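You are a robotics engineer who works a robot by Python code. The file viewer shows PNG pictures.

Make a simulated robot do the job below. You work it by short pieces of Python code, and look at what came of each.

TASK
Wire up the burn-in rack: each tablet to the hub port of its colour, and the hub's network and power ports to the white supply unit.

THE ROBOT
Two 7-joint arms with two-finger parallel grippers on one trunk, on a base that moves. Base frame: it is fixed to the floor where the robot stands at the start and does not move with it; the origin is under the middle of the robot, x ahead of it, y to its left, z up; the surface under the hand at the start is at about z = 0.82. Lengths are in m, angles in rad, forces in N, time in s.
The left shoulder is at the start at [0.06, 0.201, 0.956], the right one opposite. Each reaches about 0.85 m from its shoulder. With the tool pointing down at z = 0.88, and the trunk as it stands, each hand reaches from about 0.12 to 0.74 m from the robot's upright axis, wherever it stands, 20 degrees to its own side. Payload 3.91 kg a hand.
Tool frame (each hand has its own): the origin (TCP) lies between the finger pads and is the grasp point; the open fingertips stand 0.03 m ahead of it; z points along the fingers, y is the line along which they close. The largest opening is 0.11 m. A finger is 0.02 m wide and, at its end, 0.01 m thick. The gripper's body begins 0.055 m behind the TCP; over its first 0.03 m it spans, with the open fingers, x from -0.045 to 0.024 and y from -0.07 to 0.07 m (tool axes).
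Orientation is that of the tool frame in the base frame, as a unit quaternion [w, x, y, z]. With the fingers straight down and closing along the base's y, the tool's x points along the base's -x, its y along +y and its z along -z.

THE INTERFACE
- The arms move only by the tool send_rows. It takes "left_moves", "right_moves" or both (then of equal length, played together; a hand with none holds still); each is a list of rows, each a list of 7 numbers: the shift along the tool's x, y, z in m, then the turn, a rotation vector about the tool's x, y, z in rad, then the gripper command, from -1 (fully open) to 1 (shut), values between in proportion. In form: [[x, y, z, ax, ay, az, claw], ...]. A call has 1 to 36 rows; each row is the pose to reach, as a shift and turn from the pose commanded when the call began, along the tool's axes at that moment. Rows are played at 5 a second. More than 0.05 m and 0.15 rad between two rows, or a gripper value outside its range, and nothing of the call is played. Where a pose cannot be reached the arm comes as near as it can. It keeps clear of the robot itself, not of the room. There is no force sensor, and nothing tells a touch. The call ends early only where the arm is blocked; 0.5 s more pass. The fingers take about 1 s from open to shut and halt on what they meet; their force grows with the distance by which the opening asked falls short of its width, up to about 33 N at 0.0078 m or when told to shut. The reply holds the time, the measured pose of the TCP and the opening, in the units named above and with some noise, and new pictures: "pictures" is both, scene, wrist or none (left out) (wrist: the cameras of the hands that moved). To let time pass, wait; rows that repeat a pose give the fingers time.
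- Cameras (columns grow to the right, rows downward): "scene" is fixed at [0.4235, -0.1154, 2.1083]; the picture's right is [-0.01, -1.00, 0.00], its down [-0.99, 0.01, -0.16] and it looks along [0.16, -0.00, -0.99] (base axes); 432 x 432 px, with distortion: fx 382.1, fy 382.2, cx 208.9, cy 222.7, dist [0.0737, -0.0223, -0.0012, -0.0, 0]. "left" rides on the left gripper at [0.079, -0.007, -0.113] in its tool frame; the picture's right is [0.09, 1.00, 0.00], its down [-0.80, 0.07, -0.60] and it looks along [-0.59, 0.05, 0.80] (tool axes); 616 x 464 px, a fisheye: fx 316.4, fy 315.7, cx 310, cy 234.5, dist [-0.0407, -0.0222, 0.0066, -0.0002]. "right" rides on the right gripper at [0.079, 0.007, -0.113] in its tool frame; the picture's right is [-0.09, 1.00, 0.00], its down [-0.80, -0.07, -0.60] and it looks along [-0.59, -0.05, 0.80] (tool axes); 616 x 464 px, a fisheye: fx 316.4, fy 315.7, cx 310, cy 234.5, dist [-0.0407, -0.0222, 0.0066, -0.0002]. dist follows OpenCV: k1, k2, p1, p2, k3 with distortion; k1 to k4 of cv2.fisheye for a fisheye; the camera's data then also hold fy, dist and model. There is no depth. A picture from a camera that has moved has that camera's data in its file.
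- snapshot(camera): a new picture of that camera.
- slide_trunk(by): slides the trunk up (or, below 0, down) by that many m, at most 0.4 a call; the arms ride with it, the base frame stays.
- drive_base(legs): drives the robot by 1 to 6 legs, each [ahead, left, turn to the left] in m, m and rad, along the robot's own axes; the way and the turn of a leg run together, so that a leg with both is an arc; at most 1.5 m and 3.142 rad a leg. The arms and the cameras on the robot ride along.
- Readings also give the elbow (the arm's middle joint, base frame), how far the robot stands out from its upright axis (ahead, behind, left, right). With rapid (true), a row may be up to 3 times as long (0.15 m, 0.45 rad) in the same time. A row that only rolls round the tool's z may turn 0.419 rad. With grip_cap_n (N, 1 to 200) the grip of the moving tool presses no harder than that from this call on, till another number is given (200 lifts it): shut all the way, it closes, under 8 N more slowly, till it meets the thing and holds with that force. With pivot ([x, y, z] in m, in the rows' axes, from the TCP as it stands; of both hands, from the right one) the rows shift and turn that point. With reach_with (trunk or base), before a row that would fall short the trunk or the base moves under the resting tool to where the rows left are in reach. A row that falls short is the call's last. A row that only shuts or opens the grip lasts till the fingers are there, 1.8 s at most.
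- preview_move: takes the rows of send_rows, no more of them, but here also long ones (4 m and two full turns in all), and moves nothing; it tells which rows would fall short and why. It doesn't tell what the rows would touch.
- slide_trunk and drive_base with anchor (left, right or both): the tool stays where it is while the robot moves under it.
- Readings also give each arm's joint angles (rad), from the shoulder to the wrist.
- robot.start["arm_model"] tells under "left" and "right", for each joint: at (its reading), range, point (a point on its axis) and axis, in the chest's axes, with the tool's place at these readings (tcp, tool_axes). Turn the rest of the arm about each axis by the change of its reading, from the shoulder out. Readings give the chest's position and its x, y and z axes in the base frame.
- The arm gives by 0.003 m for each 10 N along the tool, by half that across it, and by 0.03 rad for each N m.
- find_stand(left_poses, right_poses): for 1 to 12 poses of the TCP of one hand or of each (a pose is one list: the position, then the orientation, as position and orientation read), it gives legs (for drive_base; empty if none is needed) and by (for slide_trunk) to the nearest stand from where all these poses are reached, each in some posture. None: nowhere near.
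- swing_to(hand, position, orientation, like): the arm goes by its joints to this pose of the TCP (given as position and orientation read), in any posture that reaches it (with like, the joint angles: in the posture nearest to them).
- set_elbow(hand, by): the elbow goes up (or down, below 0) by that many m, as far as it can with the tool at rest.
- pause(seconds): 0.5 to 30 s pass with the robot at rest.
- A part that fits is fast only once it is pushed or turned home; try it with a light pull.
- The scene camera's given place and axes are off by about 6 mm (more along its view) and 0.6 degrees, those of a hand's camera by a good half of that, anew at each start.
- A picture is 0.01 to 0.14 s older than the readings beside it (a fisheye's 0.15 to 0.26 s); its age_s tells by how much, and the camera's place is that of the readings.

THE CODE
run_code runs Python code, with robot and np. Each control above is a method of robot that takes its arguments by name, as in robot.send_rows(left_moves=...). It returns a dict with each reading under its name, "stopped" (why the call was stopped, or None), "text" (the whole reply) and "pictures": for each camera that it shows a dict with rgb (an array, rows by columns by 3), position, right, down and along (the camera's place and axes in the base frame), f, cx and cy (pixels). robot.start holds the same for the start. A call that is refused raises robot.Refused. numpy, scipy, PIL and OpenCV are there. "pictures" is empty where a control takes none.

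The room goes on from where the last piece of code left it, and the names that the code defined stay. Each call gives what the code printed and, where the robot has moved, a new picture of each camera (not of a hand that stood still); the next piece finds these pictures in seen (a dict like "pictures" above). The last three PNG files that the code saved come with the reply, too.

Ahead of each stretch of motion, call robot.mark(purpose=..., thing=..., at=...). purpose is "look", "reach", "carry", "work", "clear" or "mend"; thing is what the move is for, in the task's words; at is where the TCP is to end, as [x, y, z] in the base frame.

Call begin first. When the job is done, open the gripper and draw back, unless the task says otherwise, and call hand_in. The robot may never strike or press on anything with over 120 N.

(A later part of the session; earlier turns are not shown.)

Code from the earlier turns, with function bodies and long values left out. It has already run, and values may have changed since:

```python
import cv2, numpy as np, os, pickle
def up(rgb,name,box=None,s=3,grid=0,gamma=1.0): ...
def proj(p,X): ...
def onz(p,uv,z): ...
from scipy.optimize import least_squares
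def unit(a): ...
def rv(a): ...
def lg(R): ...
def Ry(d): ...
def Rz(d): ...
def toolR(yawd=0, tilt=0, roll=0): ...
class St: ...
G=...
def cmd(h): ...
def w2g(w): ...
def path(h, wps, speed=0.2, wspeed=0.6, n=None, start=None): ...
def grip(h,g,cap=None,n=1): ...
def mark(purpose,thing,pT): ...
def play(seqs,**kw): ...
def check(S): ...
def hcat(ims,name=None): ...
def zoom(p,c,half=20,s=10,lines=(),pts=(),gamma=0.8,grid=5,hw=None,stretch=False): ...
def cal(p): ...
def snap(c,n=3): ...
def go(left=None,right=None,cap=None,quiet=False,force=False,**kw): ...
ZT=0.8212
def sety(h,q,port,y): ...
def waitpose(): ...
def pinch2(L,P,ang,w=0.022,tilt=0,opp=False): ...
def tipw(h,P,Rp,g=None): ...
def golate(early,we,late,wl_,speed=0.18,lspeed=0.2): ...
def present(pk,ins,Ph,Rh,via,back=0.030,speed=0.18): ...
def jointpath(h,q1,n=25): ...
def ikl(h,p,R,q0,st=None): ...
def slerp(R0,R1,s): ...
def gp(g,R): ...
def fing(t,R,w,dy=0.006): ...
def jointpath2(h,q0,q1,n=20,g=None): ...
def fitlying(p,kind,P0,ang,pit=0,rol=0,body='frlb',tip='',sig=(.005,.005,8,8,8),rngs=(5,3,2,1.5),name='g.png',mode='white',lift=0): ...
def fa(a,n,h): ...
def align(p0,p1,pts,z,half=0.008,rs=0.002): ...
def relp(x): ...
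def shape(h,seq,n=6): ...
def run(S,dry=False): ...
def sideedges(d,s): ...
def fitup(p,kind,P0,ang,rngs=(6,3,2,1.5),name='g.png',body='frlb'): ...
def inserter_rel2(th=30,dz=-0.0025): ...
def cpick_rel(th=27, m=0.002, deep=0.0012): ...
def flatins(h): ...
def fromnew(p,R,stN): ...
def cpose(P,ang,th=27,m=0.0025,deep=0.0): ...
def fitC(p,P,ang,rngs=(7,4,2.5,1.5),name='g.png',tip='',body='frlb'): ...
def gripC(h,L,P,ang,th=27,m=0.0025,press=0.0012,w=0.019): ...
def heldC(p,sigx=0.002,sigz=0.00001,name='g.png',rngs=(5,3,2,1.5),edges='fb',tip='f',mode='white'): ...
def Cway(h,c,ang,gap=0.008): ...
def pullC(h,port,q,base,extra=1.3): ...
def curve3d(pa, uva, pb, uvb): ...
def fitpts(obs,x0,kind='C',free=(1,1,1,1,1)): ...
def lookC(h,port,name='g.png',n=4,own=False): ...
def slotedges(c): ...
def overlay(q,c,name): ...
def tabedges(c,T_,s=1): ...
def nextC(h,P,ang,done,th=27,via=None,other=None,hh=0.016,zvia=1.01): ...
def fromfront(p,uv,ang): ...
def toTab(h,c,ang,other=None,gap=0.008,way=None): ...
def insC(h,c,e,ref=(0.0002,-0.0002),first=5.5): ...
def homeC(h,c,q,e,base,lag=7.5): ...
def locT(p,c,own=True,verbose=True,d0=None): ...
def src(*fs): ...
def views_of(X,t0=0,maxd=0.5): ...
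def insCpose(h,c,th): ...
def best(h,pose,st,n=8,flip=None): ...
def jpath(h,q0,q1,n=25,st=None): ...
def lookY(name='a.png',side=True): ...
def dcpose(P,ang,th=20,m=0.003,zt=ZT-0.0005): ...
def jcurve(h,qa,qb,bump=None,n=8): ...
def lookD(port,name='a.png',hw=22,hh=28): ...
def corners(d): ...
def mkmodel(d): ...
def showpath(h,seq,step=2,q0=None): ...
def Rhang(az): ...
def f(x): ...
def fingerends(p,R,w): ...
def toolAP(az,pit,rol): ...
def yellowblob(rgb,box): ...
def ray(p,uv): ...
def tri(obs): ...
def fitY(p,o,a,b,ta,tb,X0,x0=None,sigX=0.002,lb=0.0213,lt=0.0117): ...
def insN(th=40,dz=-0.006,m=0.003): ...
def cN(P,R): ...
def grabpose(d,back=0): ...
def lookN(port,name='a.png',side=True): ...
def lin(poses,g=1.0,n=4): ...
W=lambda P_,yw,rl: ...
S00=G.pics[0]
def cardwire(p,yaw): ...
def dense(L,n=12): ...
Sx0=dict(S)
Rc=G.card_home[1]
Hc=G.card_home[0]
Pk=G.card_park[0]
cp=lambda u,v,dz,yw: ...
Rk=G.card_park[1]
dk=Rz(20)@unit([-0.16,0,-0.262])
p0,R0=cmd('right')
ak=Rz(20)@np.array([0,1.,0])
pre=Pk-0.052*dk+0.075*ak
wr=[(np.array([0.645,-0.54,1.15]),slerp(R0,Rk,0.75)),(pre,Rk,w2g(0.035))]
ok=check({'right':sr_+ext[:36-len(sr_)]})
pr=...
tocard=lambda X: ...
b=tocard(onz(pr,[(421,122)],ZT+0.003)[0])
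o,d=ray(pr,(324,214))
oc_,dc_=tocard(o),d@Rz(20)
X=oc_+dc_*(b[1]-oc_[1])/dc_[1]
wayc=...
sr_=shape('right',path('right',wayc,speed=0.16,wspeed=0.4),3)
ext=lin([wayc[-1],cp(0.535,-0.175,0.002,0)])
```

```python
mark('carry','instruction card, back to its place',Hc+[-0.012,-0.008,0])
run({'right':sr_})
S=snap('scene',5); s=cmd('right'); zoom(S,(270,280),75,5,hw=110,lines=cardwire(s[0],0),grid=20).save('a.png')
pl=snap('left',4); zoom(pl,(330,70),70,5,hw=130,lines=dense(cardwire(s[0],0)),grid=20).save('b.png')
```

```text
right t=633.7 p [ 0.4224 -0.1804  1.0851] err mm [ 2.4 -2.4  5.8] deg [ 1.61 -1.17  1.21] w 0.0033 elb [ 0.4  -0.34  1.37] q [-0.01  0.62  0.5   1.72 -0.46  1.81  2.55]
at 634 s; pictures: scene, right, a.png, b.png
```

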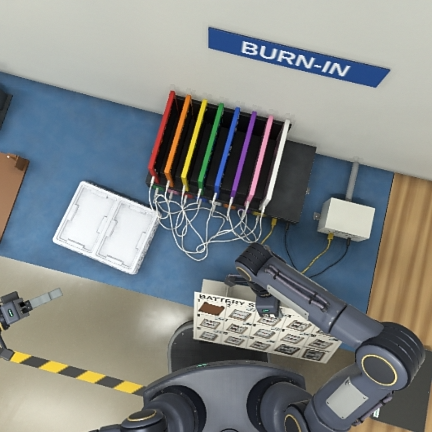

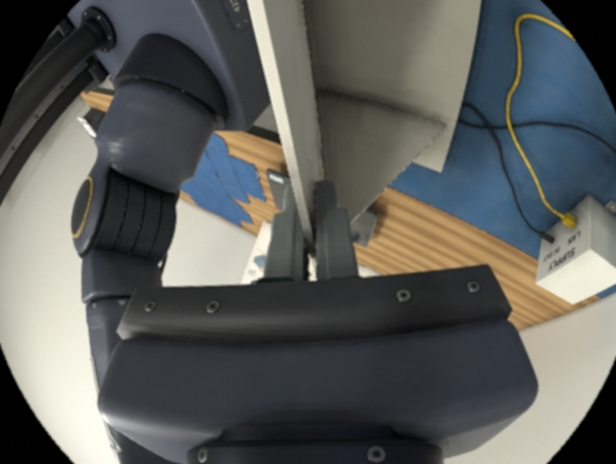

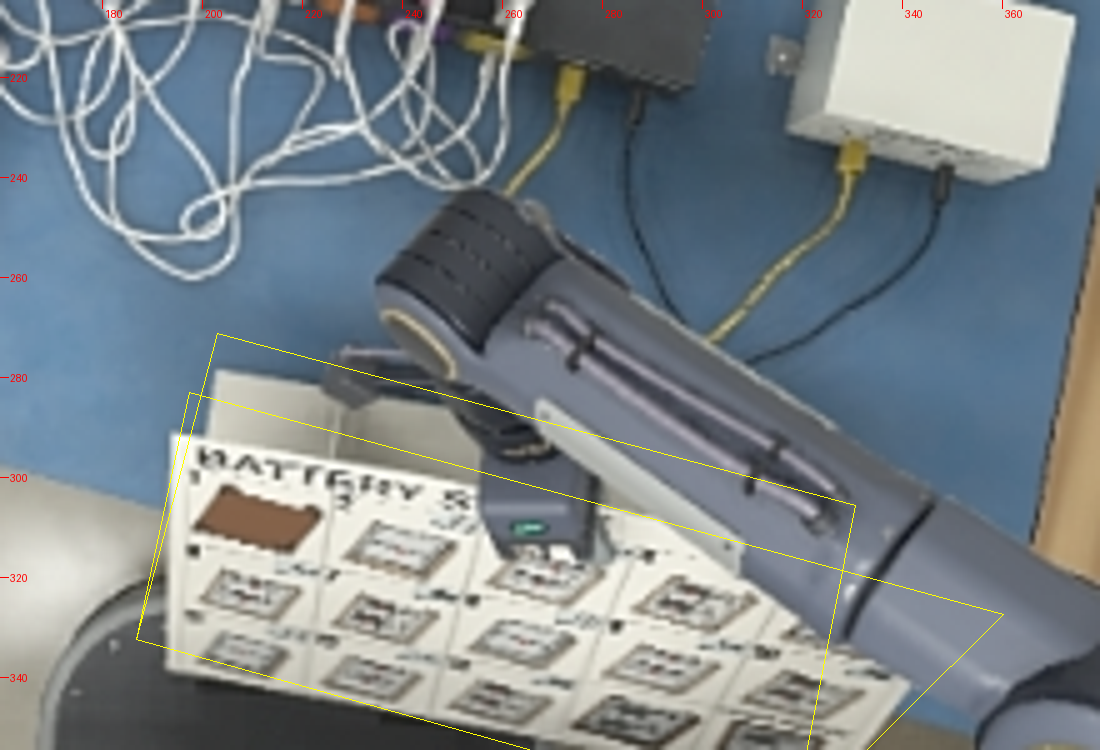

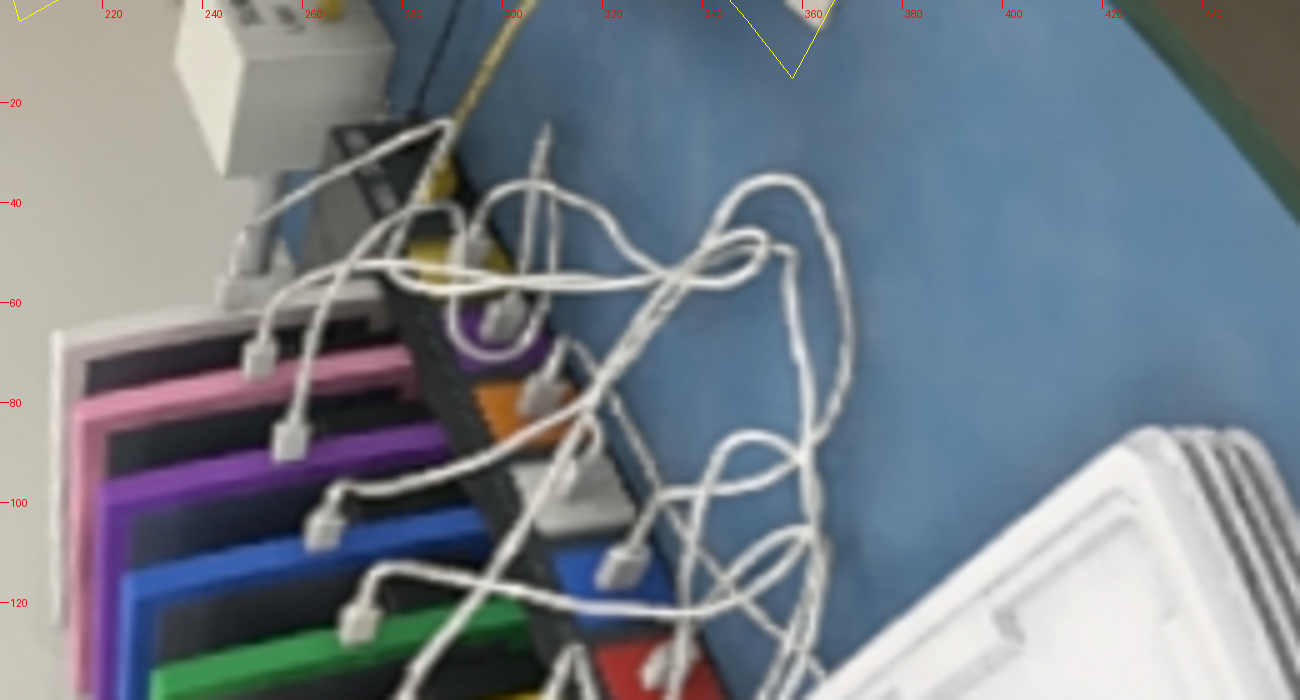

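```python
pr=snap('right',6); S=snap('scene',8); pl=snap('left',6); print(pr['T'][0]-pr['cmd'][0],np.degrees(lg(pr['T'][1]@pr['cmd'][1].T)))
up(S['rgb'],'a.png',(180,265,370,385),7,10,0.9)
hcat([up(pr['rgb'],None,(230,0,500,270),3,20,0.8),up(pl['rgb'],None,(320,0,420,50),6,10,0.8)],'b.png')
print([(i,p.get('cam'),round(p.get('t',0),1)) for i,p in enumerate(G.pics)][-10:])
```

```text
[ 0.0017 -0.0031  0.0063] [ 1.5729 -1.1711  1.2548]
[(350, 'left', 617.7), (351, 'scene', 621.2), (352, 'right', 621.2), (353, 'right', 622.9), (354, 'right', 625.8), (355, 'scene', 633.7), (356, 'left', 633.7), (357, 'right', 633.7), (358, 'scene', 633.7), (359, 'left', 633.7)]
at 634 s; pictures: a.png, b.png
```

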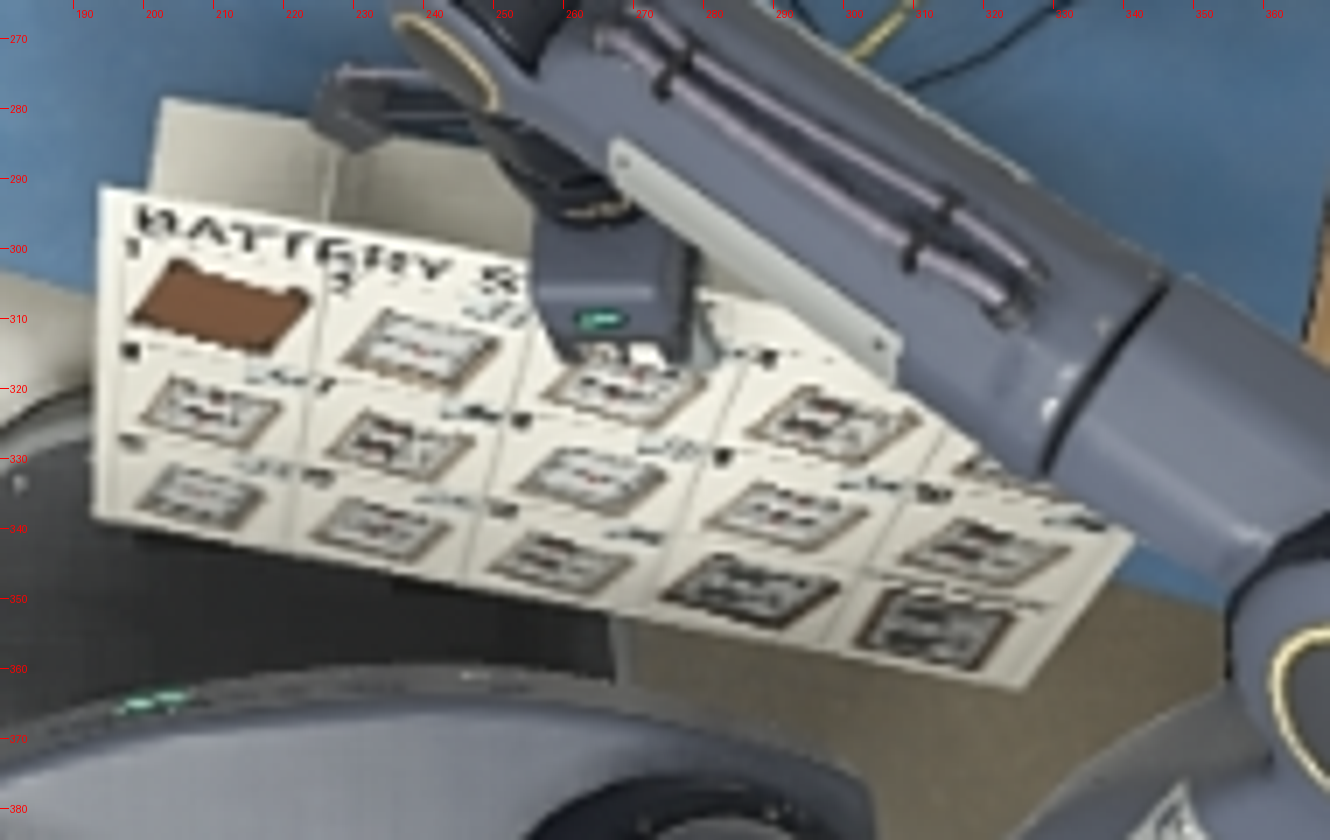

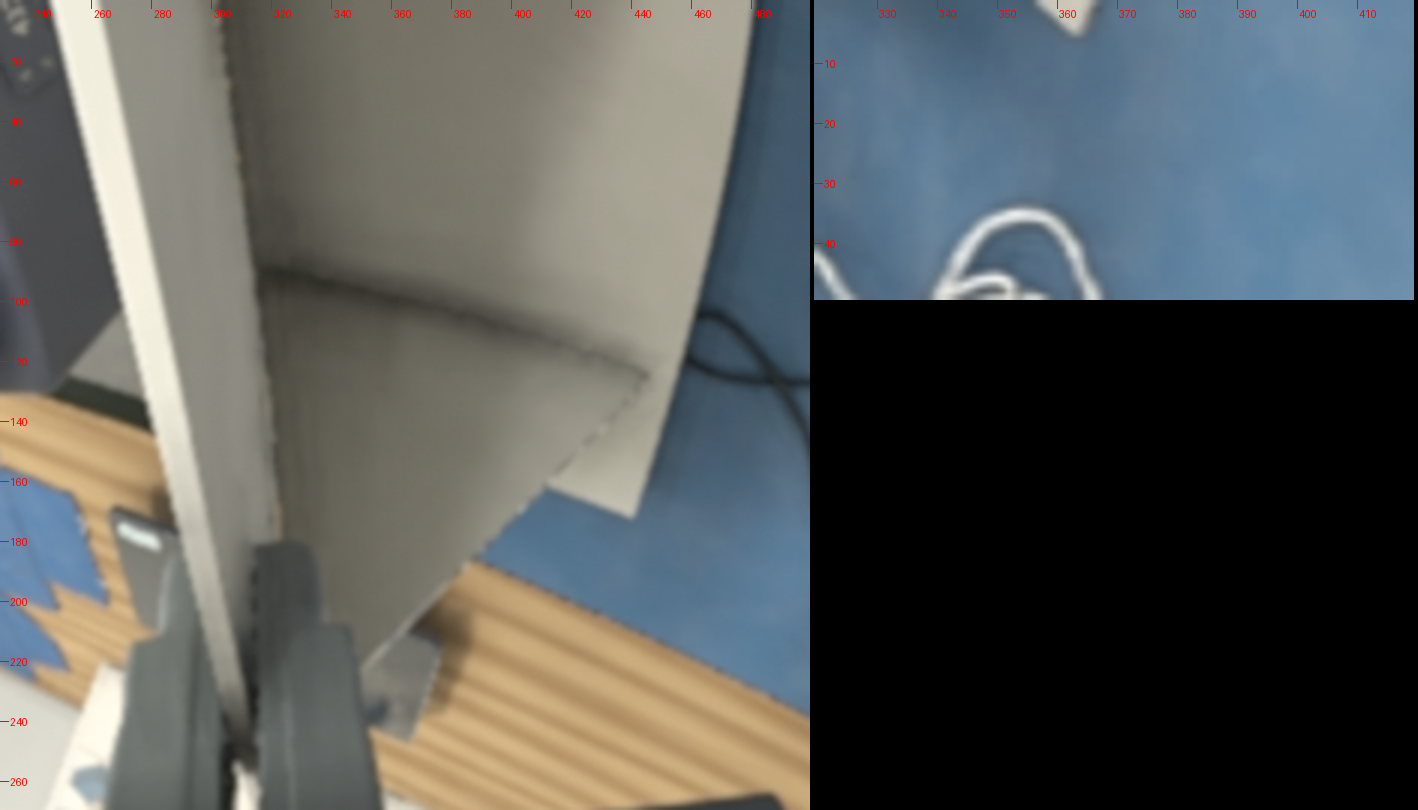

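```python
p1_,p2_=cal(G.pics[1]),cal(G.pics[2])
TL,r1=tri([(Sx0,(205.5,236.5)),(p2_,(55,265.5)),(p1_,(335,259))]); TR,r2=tri([(Sx0,(360.5,277.7)),(p1_,(18,205))])
FL,r3=tri([(p2_,(146,88)),(p1_,(345,66))]); FR,r4=tri([(Sx0,(320,326)),(p1_,(102,57))]); RL=onz(p2_,[(133.7,188.5)],ZT+0.003)[0]
print(TL,r1,TR,r2,FL,r3,FR,r4,RL,sep='\n')
CM={'TL':[0.557,0.043,1.081],'TR':[0.557,-0.375,1.081],'FL':[0.400,0.043,0.824],'FR':[0.400,-0.375,0.824],'RL':[0.595,0.043,0.824],'RR':[0.595,-0.375,0.824]}
def fitcard(obs,x0=np.zeros(6)):
    o=np.array([0.5,-0.166,0.824]); pose=lambda x,X:rv(np.radians(x[3:]))@(np.array(X)-o)+o+x[:3]
    f=lambda x:np.concatenate([(proj(p,pose(x,CM[k]))[0]-uv)*(0.5 if p.get('cam')!='scene' else 1) for p,k,uv in obs])
    s=least_squares(f,x0,x_scale=[.01]*3+[1]*3); print('shift mm',np.round(s.x[:3]*1e3,1),'deg',np.round(s.x[3:],1),'res',np.round(s.fun,1))
    return {k:pose(s.x,v) for k,v in CM.items()},s.x
Cn,xc=fitcard([(S,'TL',(193.8,291)),(S,'FL',(192.5,338.5)),(S,'FR',(325.5,363)),(S,'RL',(202.5,278.5)),(pr,'RR',(441,172)),(pl,'RL',(363.5,6))],np.r_[-0.13,0,0,0,0,0])
for k,v in Cn.items(): print(k,np.round(v,3))
```

```text
[0.5563 0.046  1.0847]
[array([-0.4, -0.4]), array([-0.6, -0.5]), array([-0.3, -0.3])]
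[ 0.5537 -0.3708  1.0842]
[array([0.1, 0.2]), array([0.2, 0.3])]
[0.3983 0.0472 0.8278]
[array([-0. , -0.4]), array([0.1, 0.4])]
[ 0.4012 -0.3673  0.8407]
[array([0. , 0.1]), array([0. , 0.1])]
[0.5971 0.0456 0.8242]
shift mm [-123.5  -21.7    9.6] deg [-3.  -0.7  5.5] res [-0.4  0.   0.3  0.4  0.1  0.5  0.3 -0.6  0.4 -0.4 -0.3 -0.1]
TL [0.41  0.039 1.08 ]
TR [ 0.449 -0.377  1.102]
FL [0.257 0.01  0.821]
FR [ 0.297 -0.405  0.844]
RL [0.451 0.029 0.823]
RR [ 0.491 -0.386  0.846]
at 634 s; pictures: none, as the robot has not moved
```

```python
oC=np.array([0.5,-0.166,0.824]); Qn=rv(np.radians(xc[3:])); tH,RH=pr['T']
def handfor(shift,rot=(0,0,0)):
    Q=rv(np.radians(np.array(rot,float))); D=Q@Qn.T
    return D@(tH-(oC+xc[:3]))+oC+np.array(shift),D@RH
w1=handfor([-0.143,-0.016,0.003],(0,0,0)); w2=handfor([-0.012,-0.017,0.0015])
print(w1[0],w2[0],np.degrees(lg(w2[1]@Rc.T)))
sr_=path('right',[w1,handfor([-0.125,-0.016,0.0015]),w2],speed=0.07,wspeed=0.12); showpath('right',sr_,2); print(len(sr_),check({'right':sr_}))
hcat([up(x_,None,(355,320,432,432),6,0,0.9) for x_ in (S00['rgb'],S['rgb'])],'a.png')
```

```text
[ 0.4051 -0.1932  1.0784] [ 0.5361 -0.1942  1.0769] [ 4.5421 -0.5879 -4.268 ]
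[ 0.417 -0.18   1.079] [-0.01  0.64  0.48  1.72 -0.44  1.81  2.57] 0.0 0.2 [ 0.4  -0.34  1.37]
[ 0.408 -0.188  1.079] [ 0.02  0.59  0.49  1.78 -0.42  1.76  2.57] 0.0 0.25 [ 0.39 -0.35  1.38]
[ 0.405 -0.193  1.079] [ 0.05  0.56  0.49  1.8  -0.4   1.73  2.56] 0.0002 0.28 [ 0.39 -0.36  1.38]
[ 0.425 -0.193  1.077] [ 0.07  0.58  0.48  1.75 -0.42  1.74  2.53] 0.0 0.27 [ 0.39 -0.36  1.38]
[ 0.452 -0.193  1.077] [ 0.08  0.63  0.47  1.65 -0.46  1.78  2.49] 0.0 0.22 [ 0.41 -0.35  1.37]
[ 0.48  -0.193  1.077] [ 0.09  0.67  0.45  1.55 -0.49  1.83  2.44] 0.0 0.18 [ 0.42 -0.35  1.36]
[ 0.508 -0.194  1.077] [ 0.09  0.72  0.44  1.45 -0.53  1.87  2.39] 0.0 0.13 [ 0.43 -0.34  1.35]
[ 0.532 -0.194  1.077] [ 0.09  0.77  0.42  1.35 -0.56  1.92  2.34] 0.0 0.09 [ 0.44 -0.34  1.34]
[ 0.536 -0.194  1.077] [ 0.09  0.78  0.42  1.33 -0.57  1.92  2.34] 0.0002 0.09 [ 0.44 -0.34  1.33]
16 (True, '16 rows: every row is in reach')
at 634 s; pictures: scene, a.png
```

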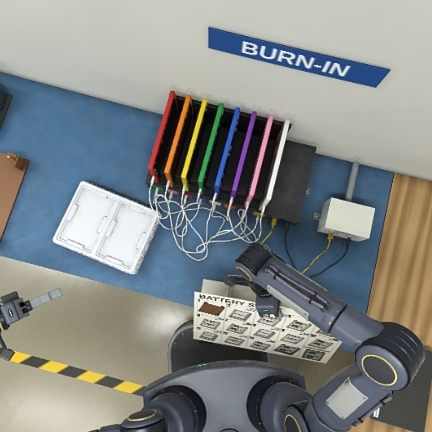

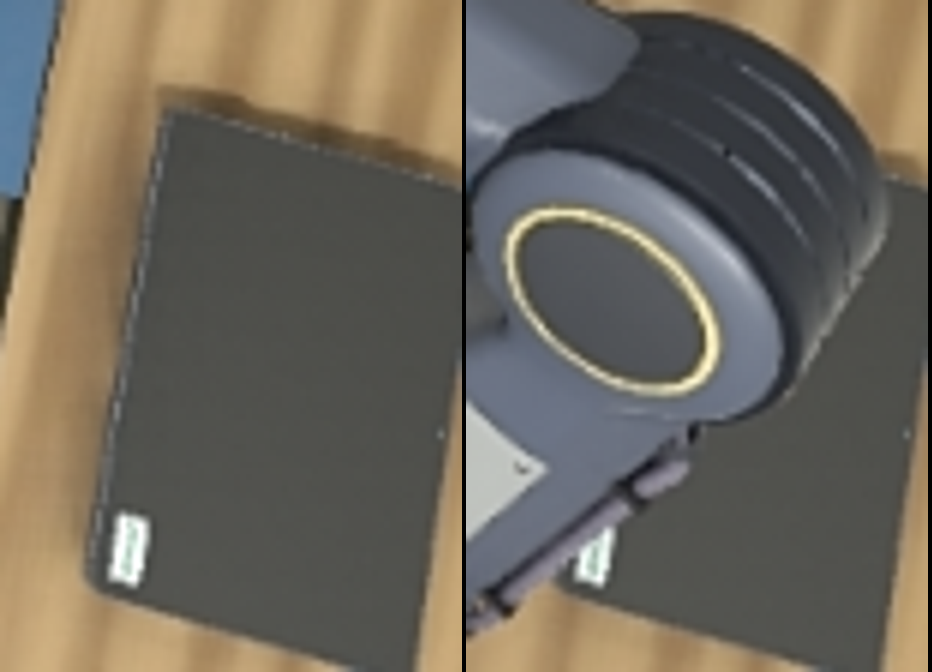

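```python
mark('mend','instruction card, levelled after it swivelled in the grip',w1[0])
run({'right':path('right',[handfor([-0.138,-0.016,0.0025])],speed=0.05,wspeed=0.1)})
pr2=snap('right',5); S2=snap('scene',6); pl2=snap('left',4); print(pr2['T'][0]-pr2['cmd'][0],np.degrees(lg(pr2['T'][1]@pr2['cmd'][1].T)))
def cw(shift,rot=(0,0,0)):
    Q=rv(np.radians(np.array(rot,float))); return [np.array([Q@(np.array(CM[k])-oC)+oC+shift for k in ('FL','TL','TR','FR','FL','RL','RR','FR')])]
Wc=cw([-0.138,-0.016,0.0025])
zoom(S2,(270,315),62,6,hw=95,lines=Wc,grid=20).save('a.png'); zoom(pr2,(400,135),135,3,hw=150,lines=dense(Wc,20),grid=50).save('b.png')
```

```text
right t=635.6 p [ 0.4107 -0.1941  1.0772] err mm [ 0.6 -0.9 -0.7] deg [-0.27 -2.39  1.58] w 0.0034 elb [ 0.38 -0.36  1.39] q [ 0.04  0.54  0.49  1.81 -0.43  1.71  2.56]
[ 0.0004 -0.0007  0.0003] [-0.2295 -1.7996  1.2664]
at 636 s; pictures: scene, right, a.png, b.png
```

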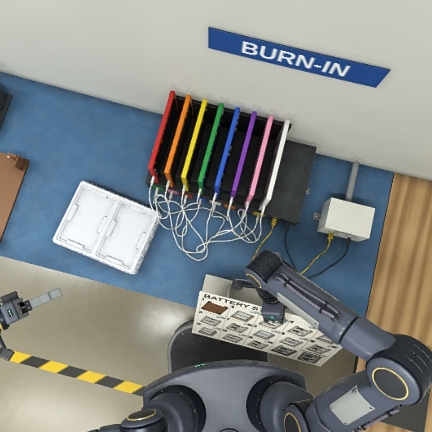

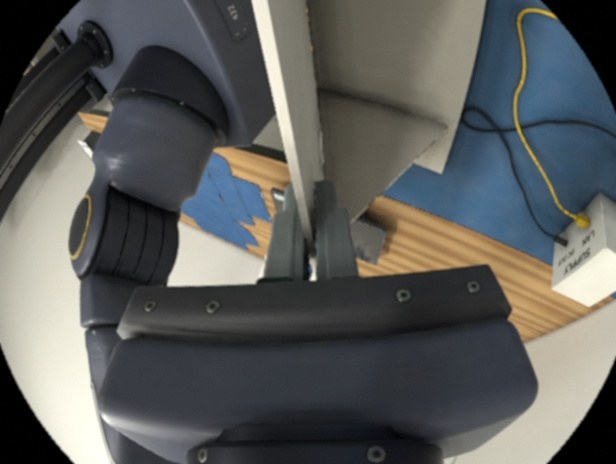

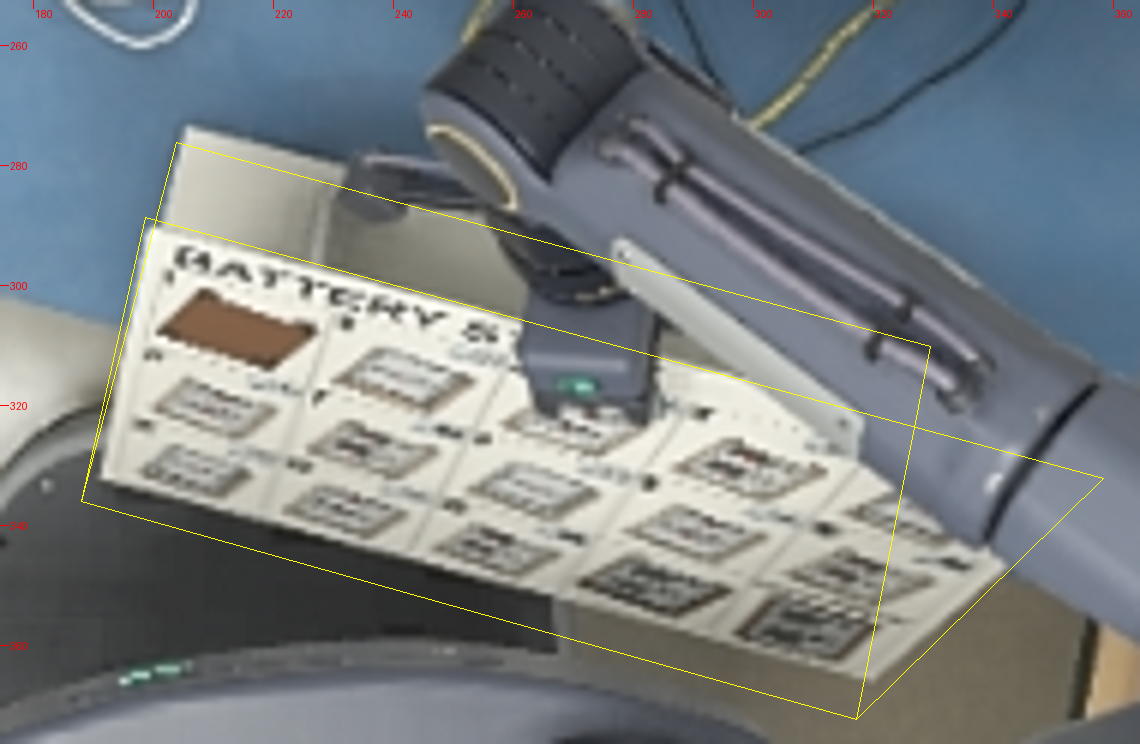

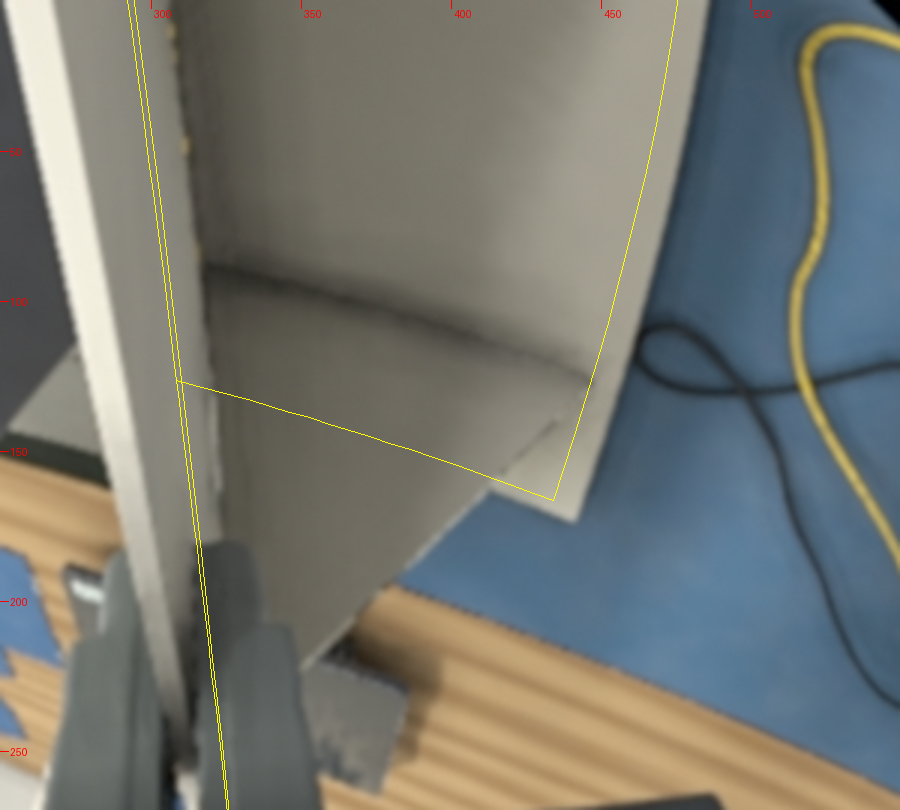

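```python
Cn,xc=fitcard([(S2,'TL',(198.7,290)),(S2,'FL',(191.5,332.3)),(S2,'FR',(320,365.8)),(S2,'RL',(205.5,273.5)),(pr2,'RR',(441.5,173.3))],np.r_[-0.13,0,0,0,0,0])
for k,v in Cn.items(): print(k,np.round(v,3))
up(pl2['rgb'],'a.png',(320,0,420,50),8,10,0.8); print(proj(pl2,Cn['RL']))
```

```text
shift mm [-124.   -21.5   -4.3] deg [-0.9 -3.4  0.8] res [-0.1  0.1 -0.1  0.1 -0.4  1.1  0.5 -0.2  1.2  0.1]
TL [0.415 0.026 1.076]
TR [ 0.42  -0.392  1.083]
FL [0.274 0.02  0.81 ]
FR [ 0.279 -0.398  0.817]
RL [0.468 0.023 0.822]
RR [ 0.473 -0.395  0.829]
[[358.2197  10.4289]]
at 636 s; pictures: a.png
```

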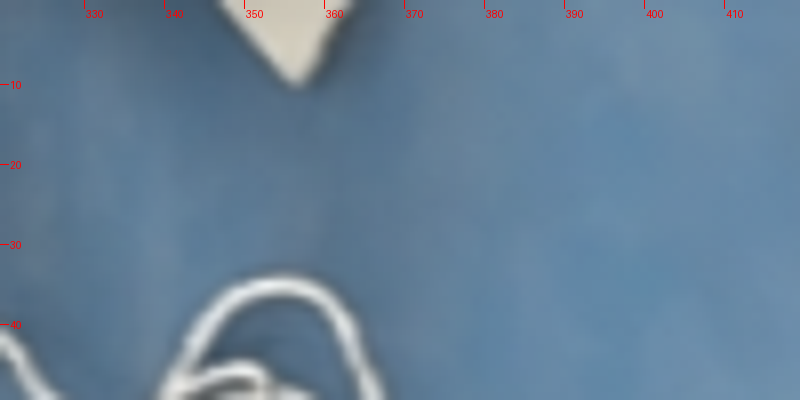

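```python
Cn,xc=fitcard([(S2,'TL',(198.7,290)),(S2,'FL',(191.5,332.3)),(S2,'FR',(320,365.8)),(S2,'RL',(205.5,273.5)),(pr2,'RR',(441.5,173.3)),(pl2,'RL',(356.5,10.5))],np.r_[-0.13,0,0,0,0,0])
for k,v in Cn.items(): print(k,np.round(v,3))
# card taken as rigid with the commanded pose (sag included); leave a little of the sag so that the bench carries part of the weight
Qn=rv(np.radians(xc[3:])); tH,RH=pr2['cmd']
wa=handfor([-0.120,-0.019,0.0005],(0,-0.8,0)); wb=handfor([-0.07,-0.018,0.0005],(0,-0.8,0)); print(wa[0],wb[0],np.degrees(lg(wb[1]@Rc.T)))
sr_=path('right',[wa,wb],speed=0.06,wspeed=0.1); print(len(sr_),check({'right':sr_+[(*handfor([-0.04,-0.018,0.0005],(0,-0.8,0)),1.0),(*handfor([-0.012,-0.017,0.0005],(0,-0.8,0)),1.0)]}))
mark('carry','instruction card, slid back to its place',handfor([-0.012,-0.017,0.0005])[0])
run({'right':sr_})
pr3=snap('right',5); S3=snap('scene',6); pl3=snap('left',4); print(pr3['T'][0]-pr3['cmd'][0],np.degrees(lg(pr3['T'][1]@pr3['cmd'][1].T)))
Wc=cw([-0.07,-0.018,0.0005])
zoom(S3,(275,285),75,5,hw=105,lines=Wc,grid=20).save('a.png'); zoom(pl3,(320,50),50,7,hw=80,lines=dense(Wc,20),grid=20).save('b.png')
```

```text
shift mm [-123.8  -21.1   -2.4] deg [-0.7 -3.4  0.7] res [ 0.1  0.2 -0.3  0.2 -0.4  1.1  0.4 -0.3  1.2  0.3  0.2  0. ]
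TL [0.415 0.026 1.079]
TR [ 0.42  -0.392  1.084]
FL [0.274 0.021 0.813]
FR [ 0.279 -0.397  0.818]
RL [0.468 0.023 0.825]
RR [ 0.474 -0.395  0.83 ]
[ 0.4253 -0.1948  1.0788] [ 0.4753 -0.1938  1.0788] [ 5.1535  1.9933 -5.1044]
9 (True, '11 rows: every row is in reach')
 
right t=638.0 p [ 0.4738 -0.1955  1.078 ] err mm [-1.5 -1.7 -0.8] deg [ 0.03 -0.07 -0.21] w 0.0027 elb [ 0.42 -0.36  1.36] q [ 0.1   0.67  0.45  1.56 -0.46  1.84  2.43]
[-0.001  -0.001  -0.0003] [-0.0221 -0.07   -0.12  ]
at 638 s; pictures: scene, right, a.png, b.png
```

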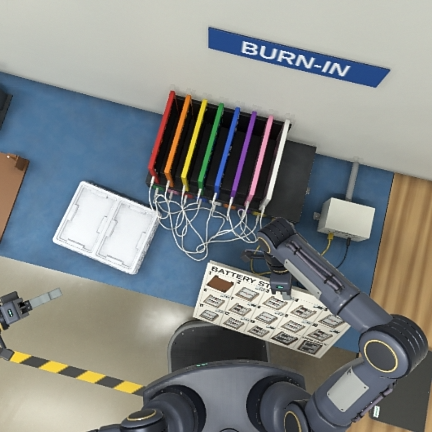

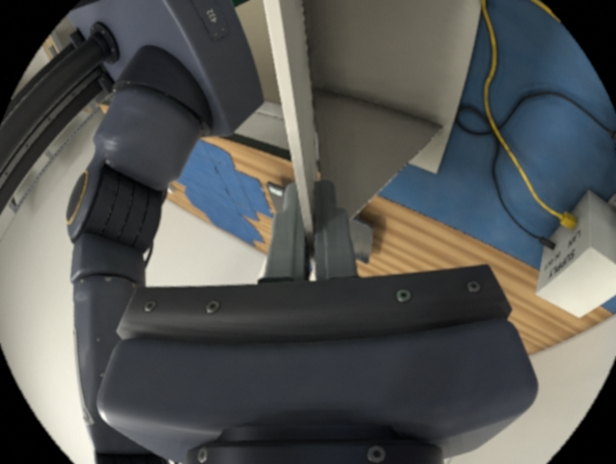

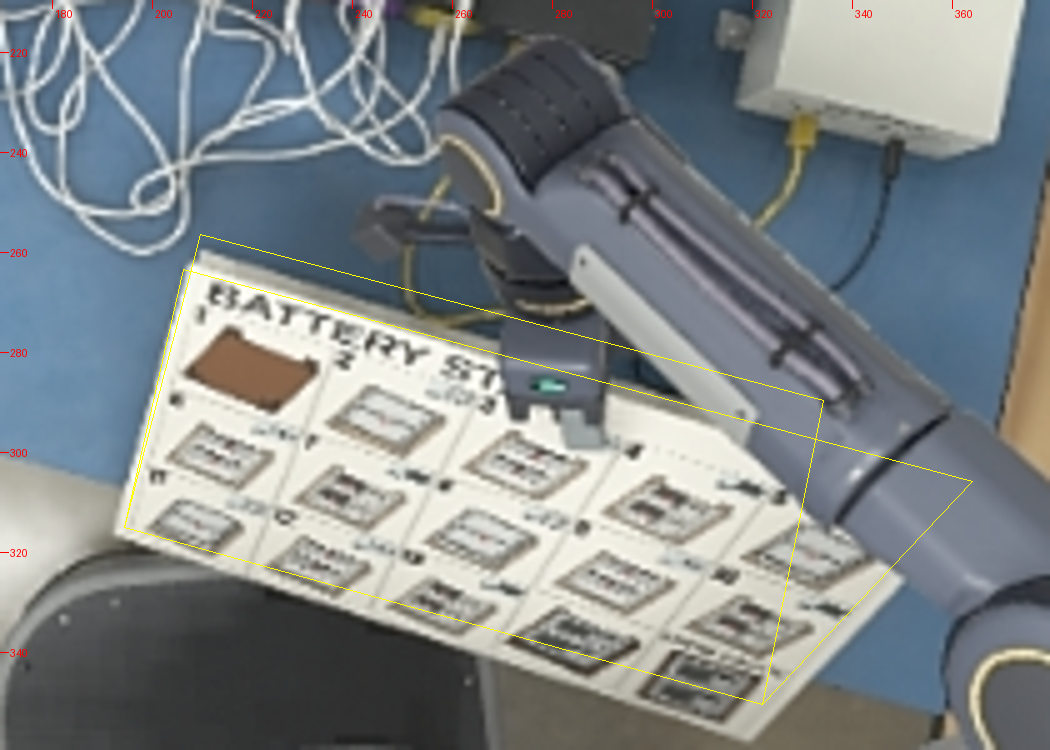

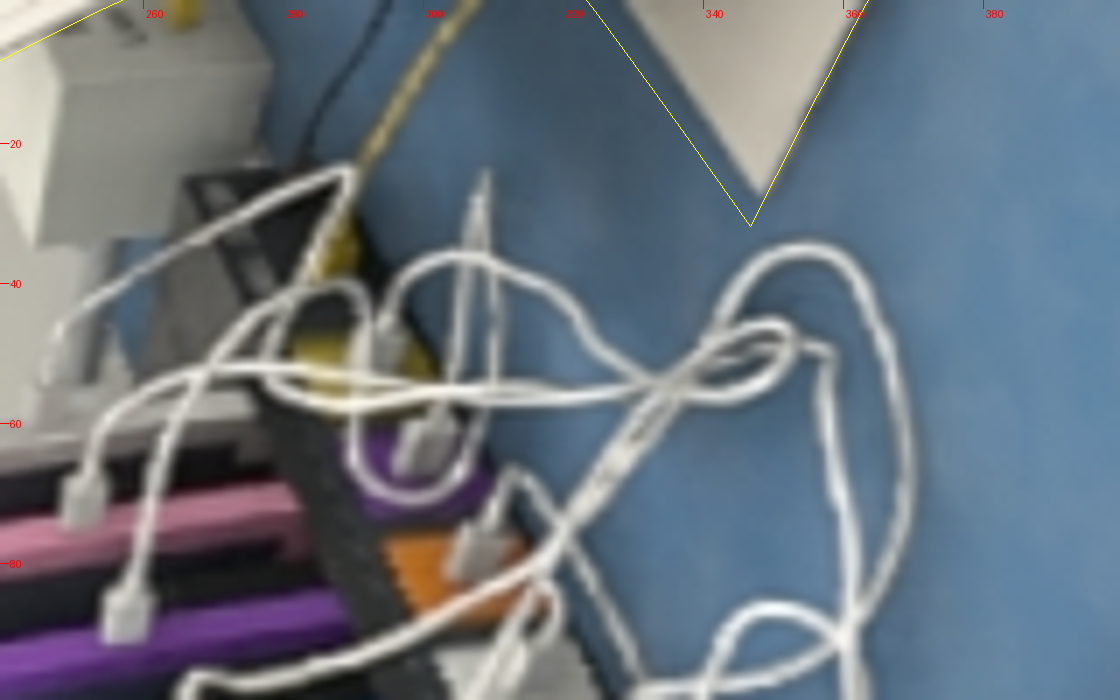

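```python
Cn,xc=fitcard([(S3,'TL',(206.3,263.5)),(S3,'FL',(192.3,316)),(S3,'FR',(319.5,358)),(S3,'RL',(209.7,259.5)),(pr3,'RR',(436.5,173.5)),(pl3,'RL',(348,27.5))],np.r_[-0.07,0,0,0,0,0])
for k,v in Cn.items(): print(k,np.round(v,3))
p0,R0=cmd('right'); cc=oC+xc[:3]; Qy=Rz(-xc[5]); tgt=oC+[-0.014,-0.014,0]; tgt[2]=cc[2]
pe=Qy@(p0-cc)+tgt; Re=Qy@R0; print(pe-p0)
sr_=path('right',[(pe,Re)],speed=0.05,wspeed=0.1); ok=check({'right':sr_}); print(ok)
if ok[0]:
    run({'right':sr_})
    pr3=snap('right',5); S3=snap('scene',6); pl3=snap('left',4); print(pr3['T'][0]-pr3['cmd'][0],np.degrees(lg(pr3['T'][1]@pr3['cmd'][1].T)))
    Wc=cw([0,0,0.0]); zoom(S3,(275,270),75,5,hw=105,lines=Wc,grid=20).save('a.png'); zoom(pl3,(320,50),50,7,hw=80,lines=dense(Wc,20),grid=20).save('b.png')
```

```text
shift mm [-85.6 -17.2   2.7] deg [-0.4  1.6 -2.3] res [-0.1  0.   0.   0.8 -0.   0.   0.4 -0.7 -0.  -0.1  0.1  0.4]
TL [0.487 0.025 1.081]
TR [ 0.47  -0.393  1.083]
FL [0.323 0.03  0.828]
FR [ 0.306 -0.388  0.831]
RL [0.518 0.022 0.823]
RR [ 0.501 -0.396  0.825]
[0.0719 0.0056 0.    ]
(True, '9 rows: every row is in reach')
 
right t=640.7 p [ 0.5471 -0.1901  1.078 ] err mm [-0.2 -1.9 -0.8] deg [ 0.02  0.06 -0.15] w 0.0027 elb [ 0.45 -0.33  1.32] q [ 0.09  0.82  0.43  1.25 -0.58  1.98  2.28]
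[-0.0003 -0.0012 -0.0003] [ 0.0141  0.0438 -0.0753]
at 641 s; pictures: scene, right, a.png, b.png
```

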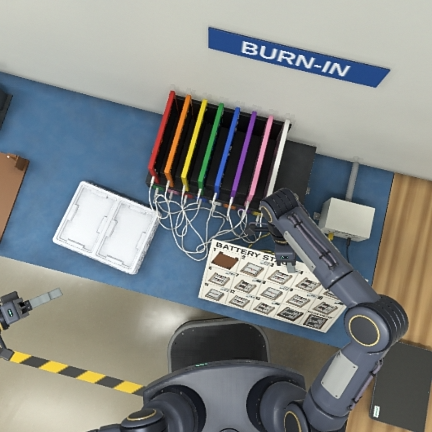

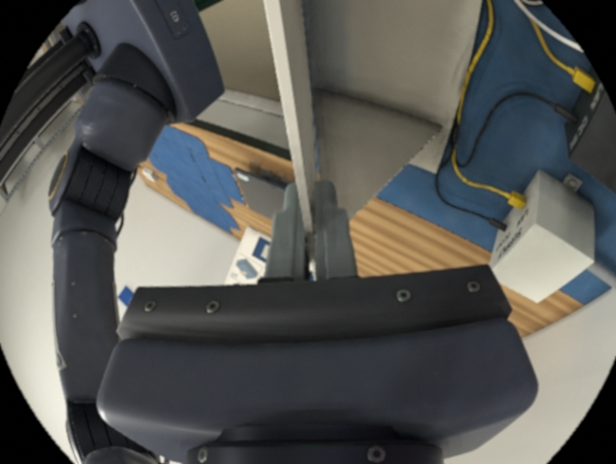

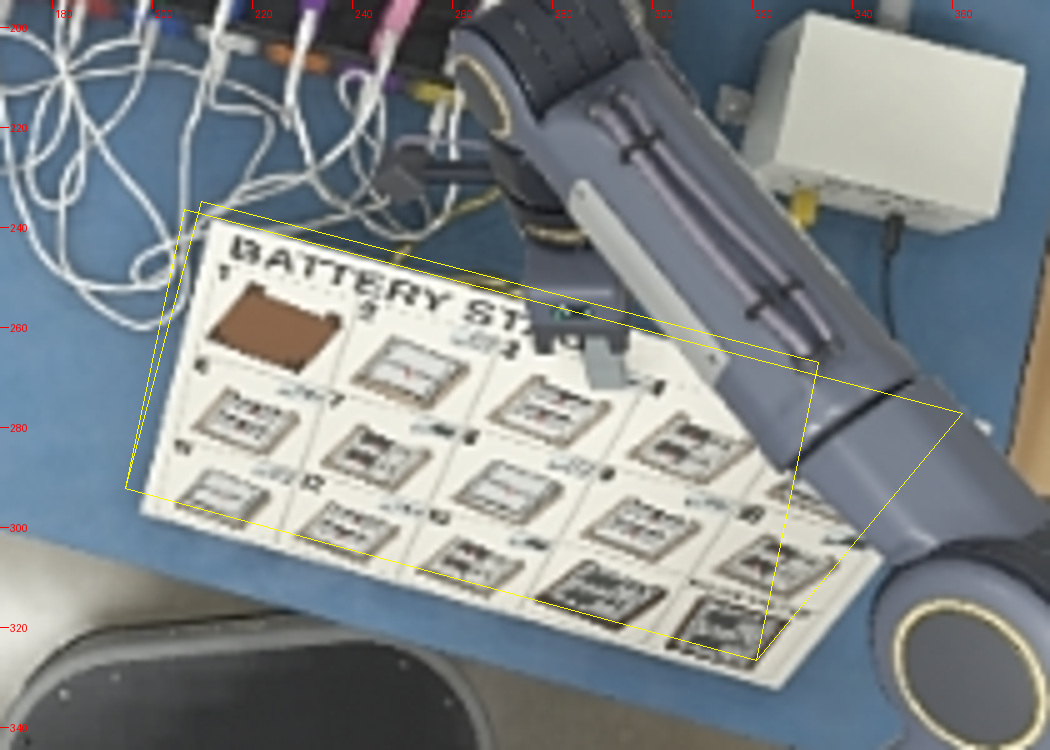

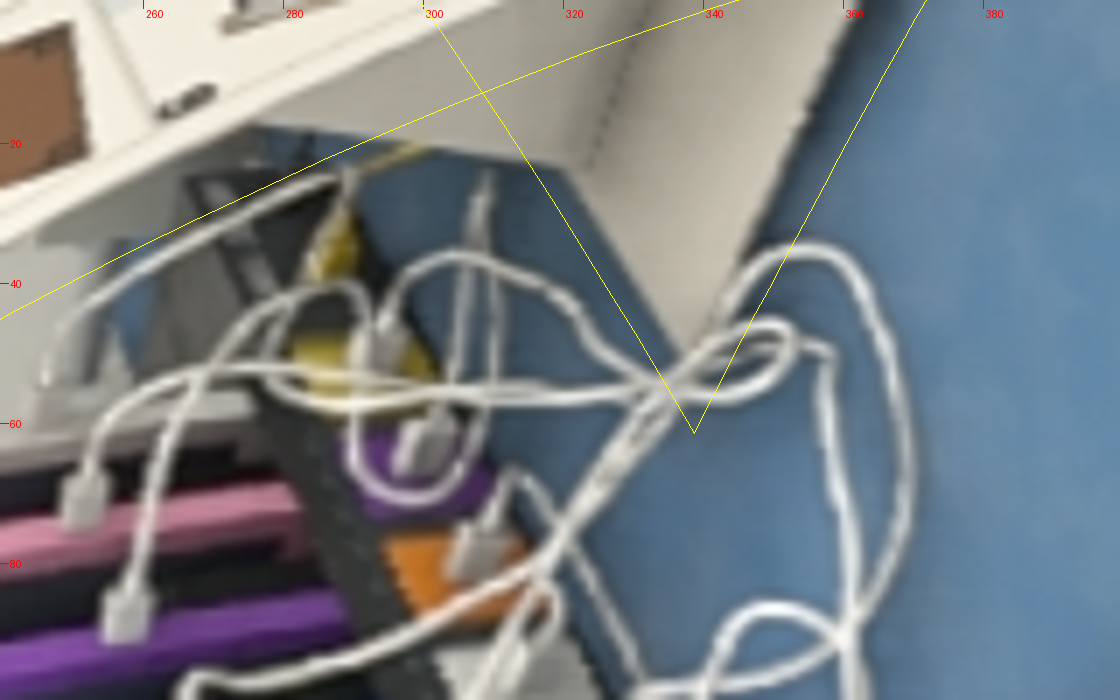

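```python
Cn,xc=fitcard([(S3,'TL',(211.3,238.5)),(S3,'FL',(197.3,296.7)),(S3,'FR',(325,332.5)),(pr3,'RR',(436.5,173.5))],np.r_[-0.015,0,0,0,0,0])
p0,R0=cmd('right'); piv=np.array([0.583,-0.18,ZT]); Q=Ry(-1.2); ps_,Rs_=Q@(p0-piv)+piv,Q@R0; print(ps_-p0)
Rz_=slerp(Rs_,toolR(-30,10),0.7)
wr=[(ps_+0.06*unit([0.2,-0.05,1]),slerp(Rs_,Rz_,0.12)),(np.array([0.52,-0.29,1.22]),slerp(Rs_,Rz_,0.7)),(np.array([0.46,-0.42,1.24]),Rz_)]
sr_=[(ps_,Rs_,w2g(0.07))]+path('right',wr); showpath('right',sr_); print(check({'right':sr_}))
```

```text
shift mm [-12.8 -13.4   6. ] deg [ 0.2  2.  -0.3] res [ 0.  -0.   0.1  0.1 -0.2 -0.2 -0.1  0. ]
[-0.0054  0.     -0.0008]
[ 0.542 -0.188  1.078] [ 0.08  0.81  0.43  1.28 -0.58  1.96  2.3 ] 0.0 0.05 [ 0.44 -0.33  1.33]
[ 0.553 -0.19   1.122] [-0.13  0.73  0.11  1.19 -0.46  1.98  2.07] 0.0002 0.03 [ 0.41 -0.3   1.36]
[ 0.546 -0.216  1.179] [-0.18  0.55  0.08  1.26 -0.51  1.95  1.86] 0.0 0.05 [ 0.37 -0.33  1.4 ]
[ 0.524 -0.279  1.216] [-0.11  0.28  0.11  1.44 -0.58  1.86  1.59] 0.0001 0.15 [ 0.3  -0.38  1.42]
[ 0.497 -0.343  1.233] [-0.02  0.05  0.09  1.58 -0.59  1.77  1.35] 0.0001 0.24 [ 0.24 -0.42  1.43]
[ 0.466 -0.408  1.24 ] [ 0.06 -0.16  0.    1.68 -0.6   1.69  1.08] 0.0001 0.32 [ 0.17 -0.44  1.43]
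[ 0.46 -0.42  1.24] [ 0.07 -0.19 -0.02  1.7  -0.6   1.68  1.02] 0.0 0.33 [ 0.16 -0.45  1.43]
(True, '12 rows: every row is in reach')
at 641 s; pictures: scene
```

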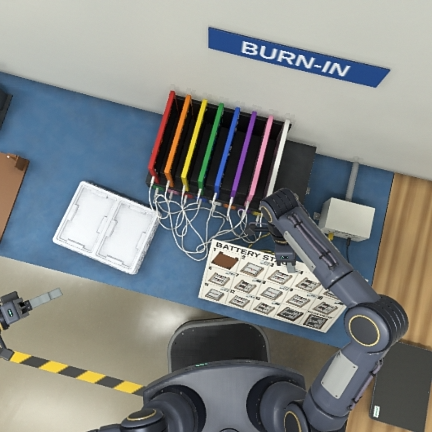

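```python
play({'right':[(0.5*(p0+ps_),slerp(R0,Rs_,0.5),1.0),(ps_,Rs_,1.0)]})
mark('clear','instruction card, back in its place',wr[-1][0])
play({'right':[(ps_,Rs_,w2g(0.07))]})
run({'right':path('right',wr)})
S4=snap('scene',10); pr4=snap('right',6); pl4=snap('left',6)
zoom(S4,(255,255),85,5,hw=130,lines=cw([0,0,0.0]),grid=20).save('a.png')
up(pl4['rgb'],'b.png',(200,0,440,240),5,0,0.9); up(pr4['rgb'],'c.png',(100,0,600,280),3,0,0.8)
```

```text
right t=645.4 p [ 0.4607 -0.421   1.2402] err mm [ 0.7 -1.   0.2] deg [ 0.05  0.09 -0.04] w 0.0696 elb [ 0.16 -0.44  1.43] q [ 0.25 -0.19  0.13  1.7  -0.57  1.66  0.99]
at 645 s; pictures: scene, right, a.png, b.png, c.png
```

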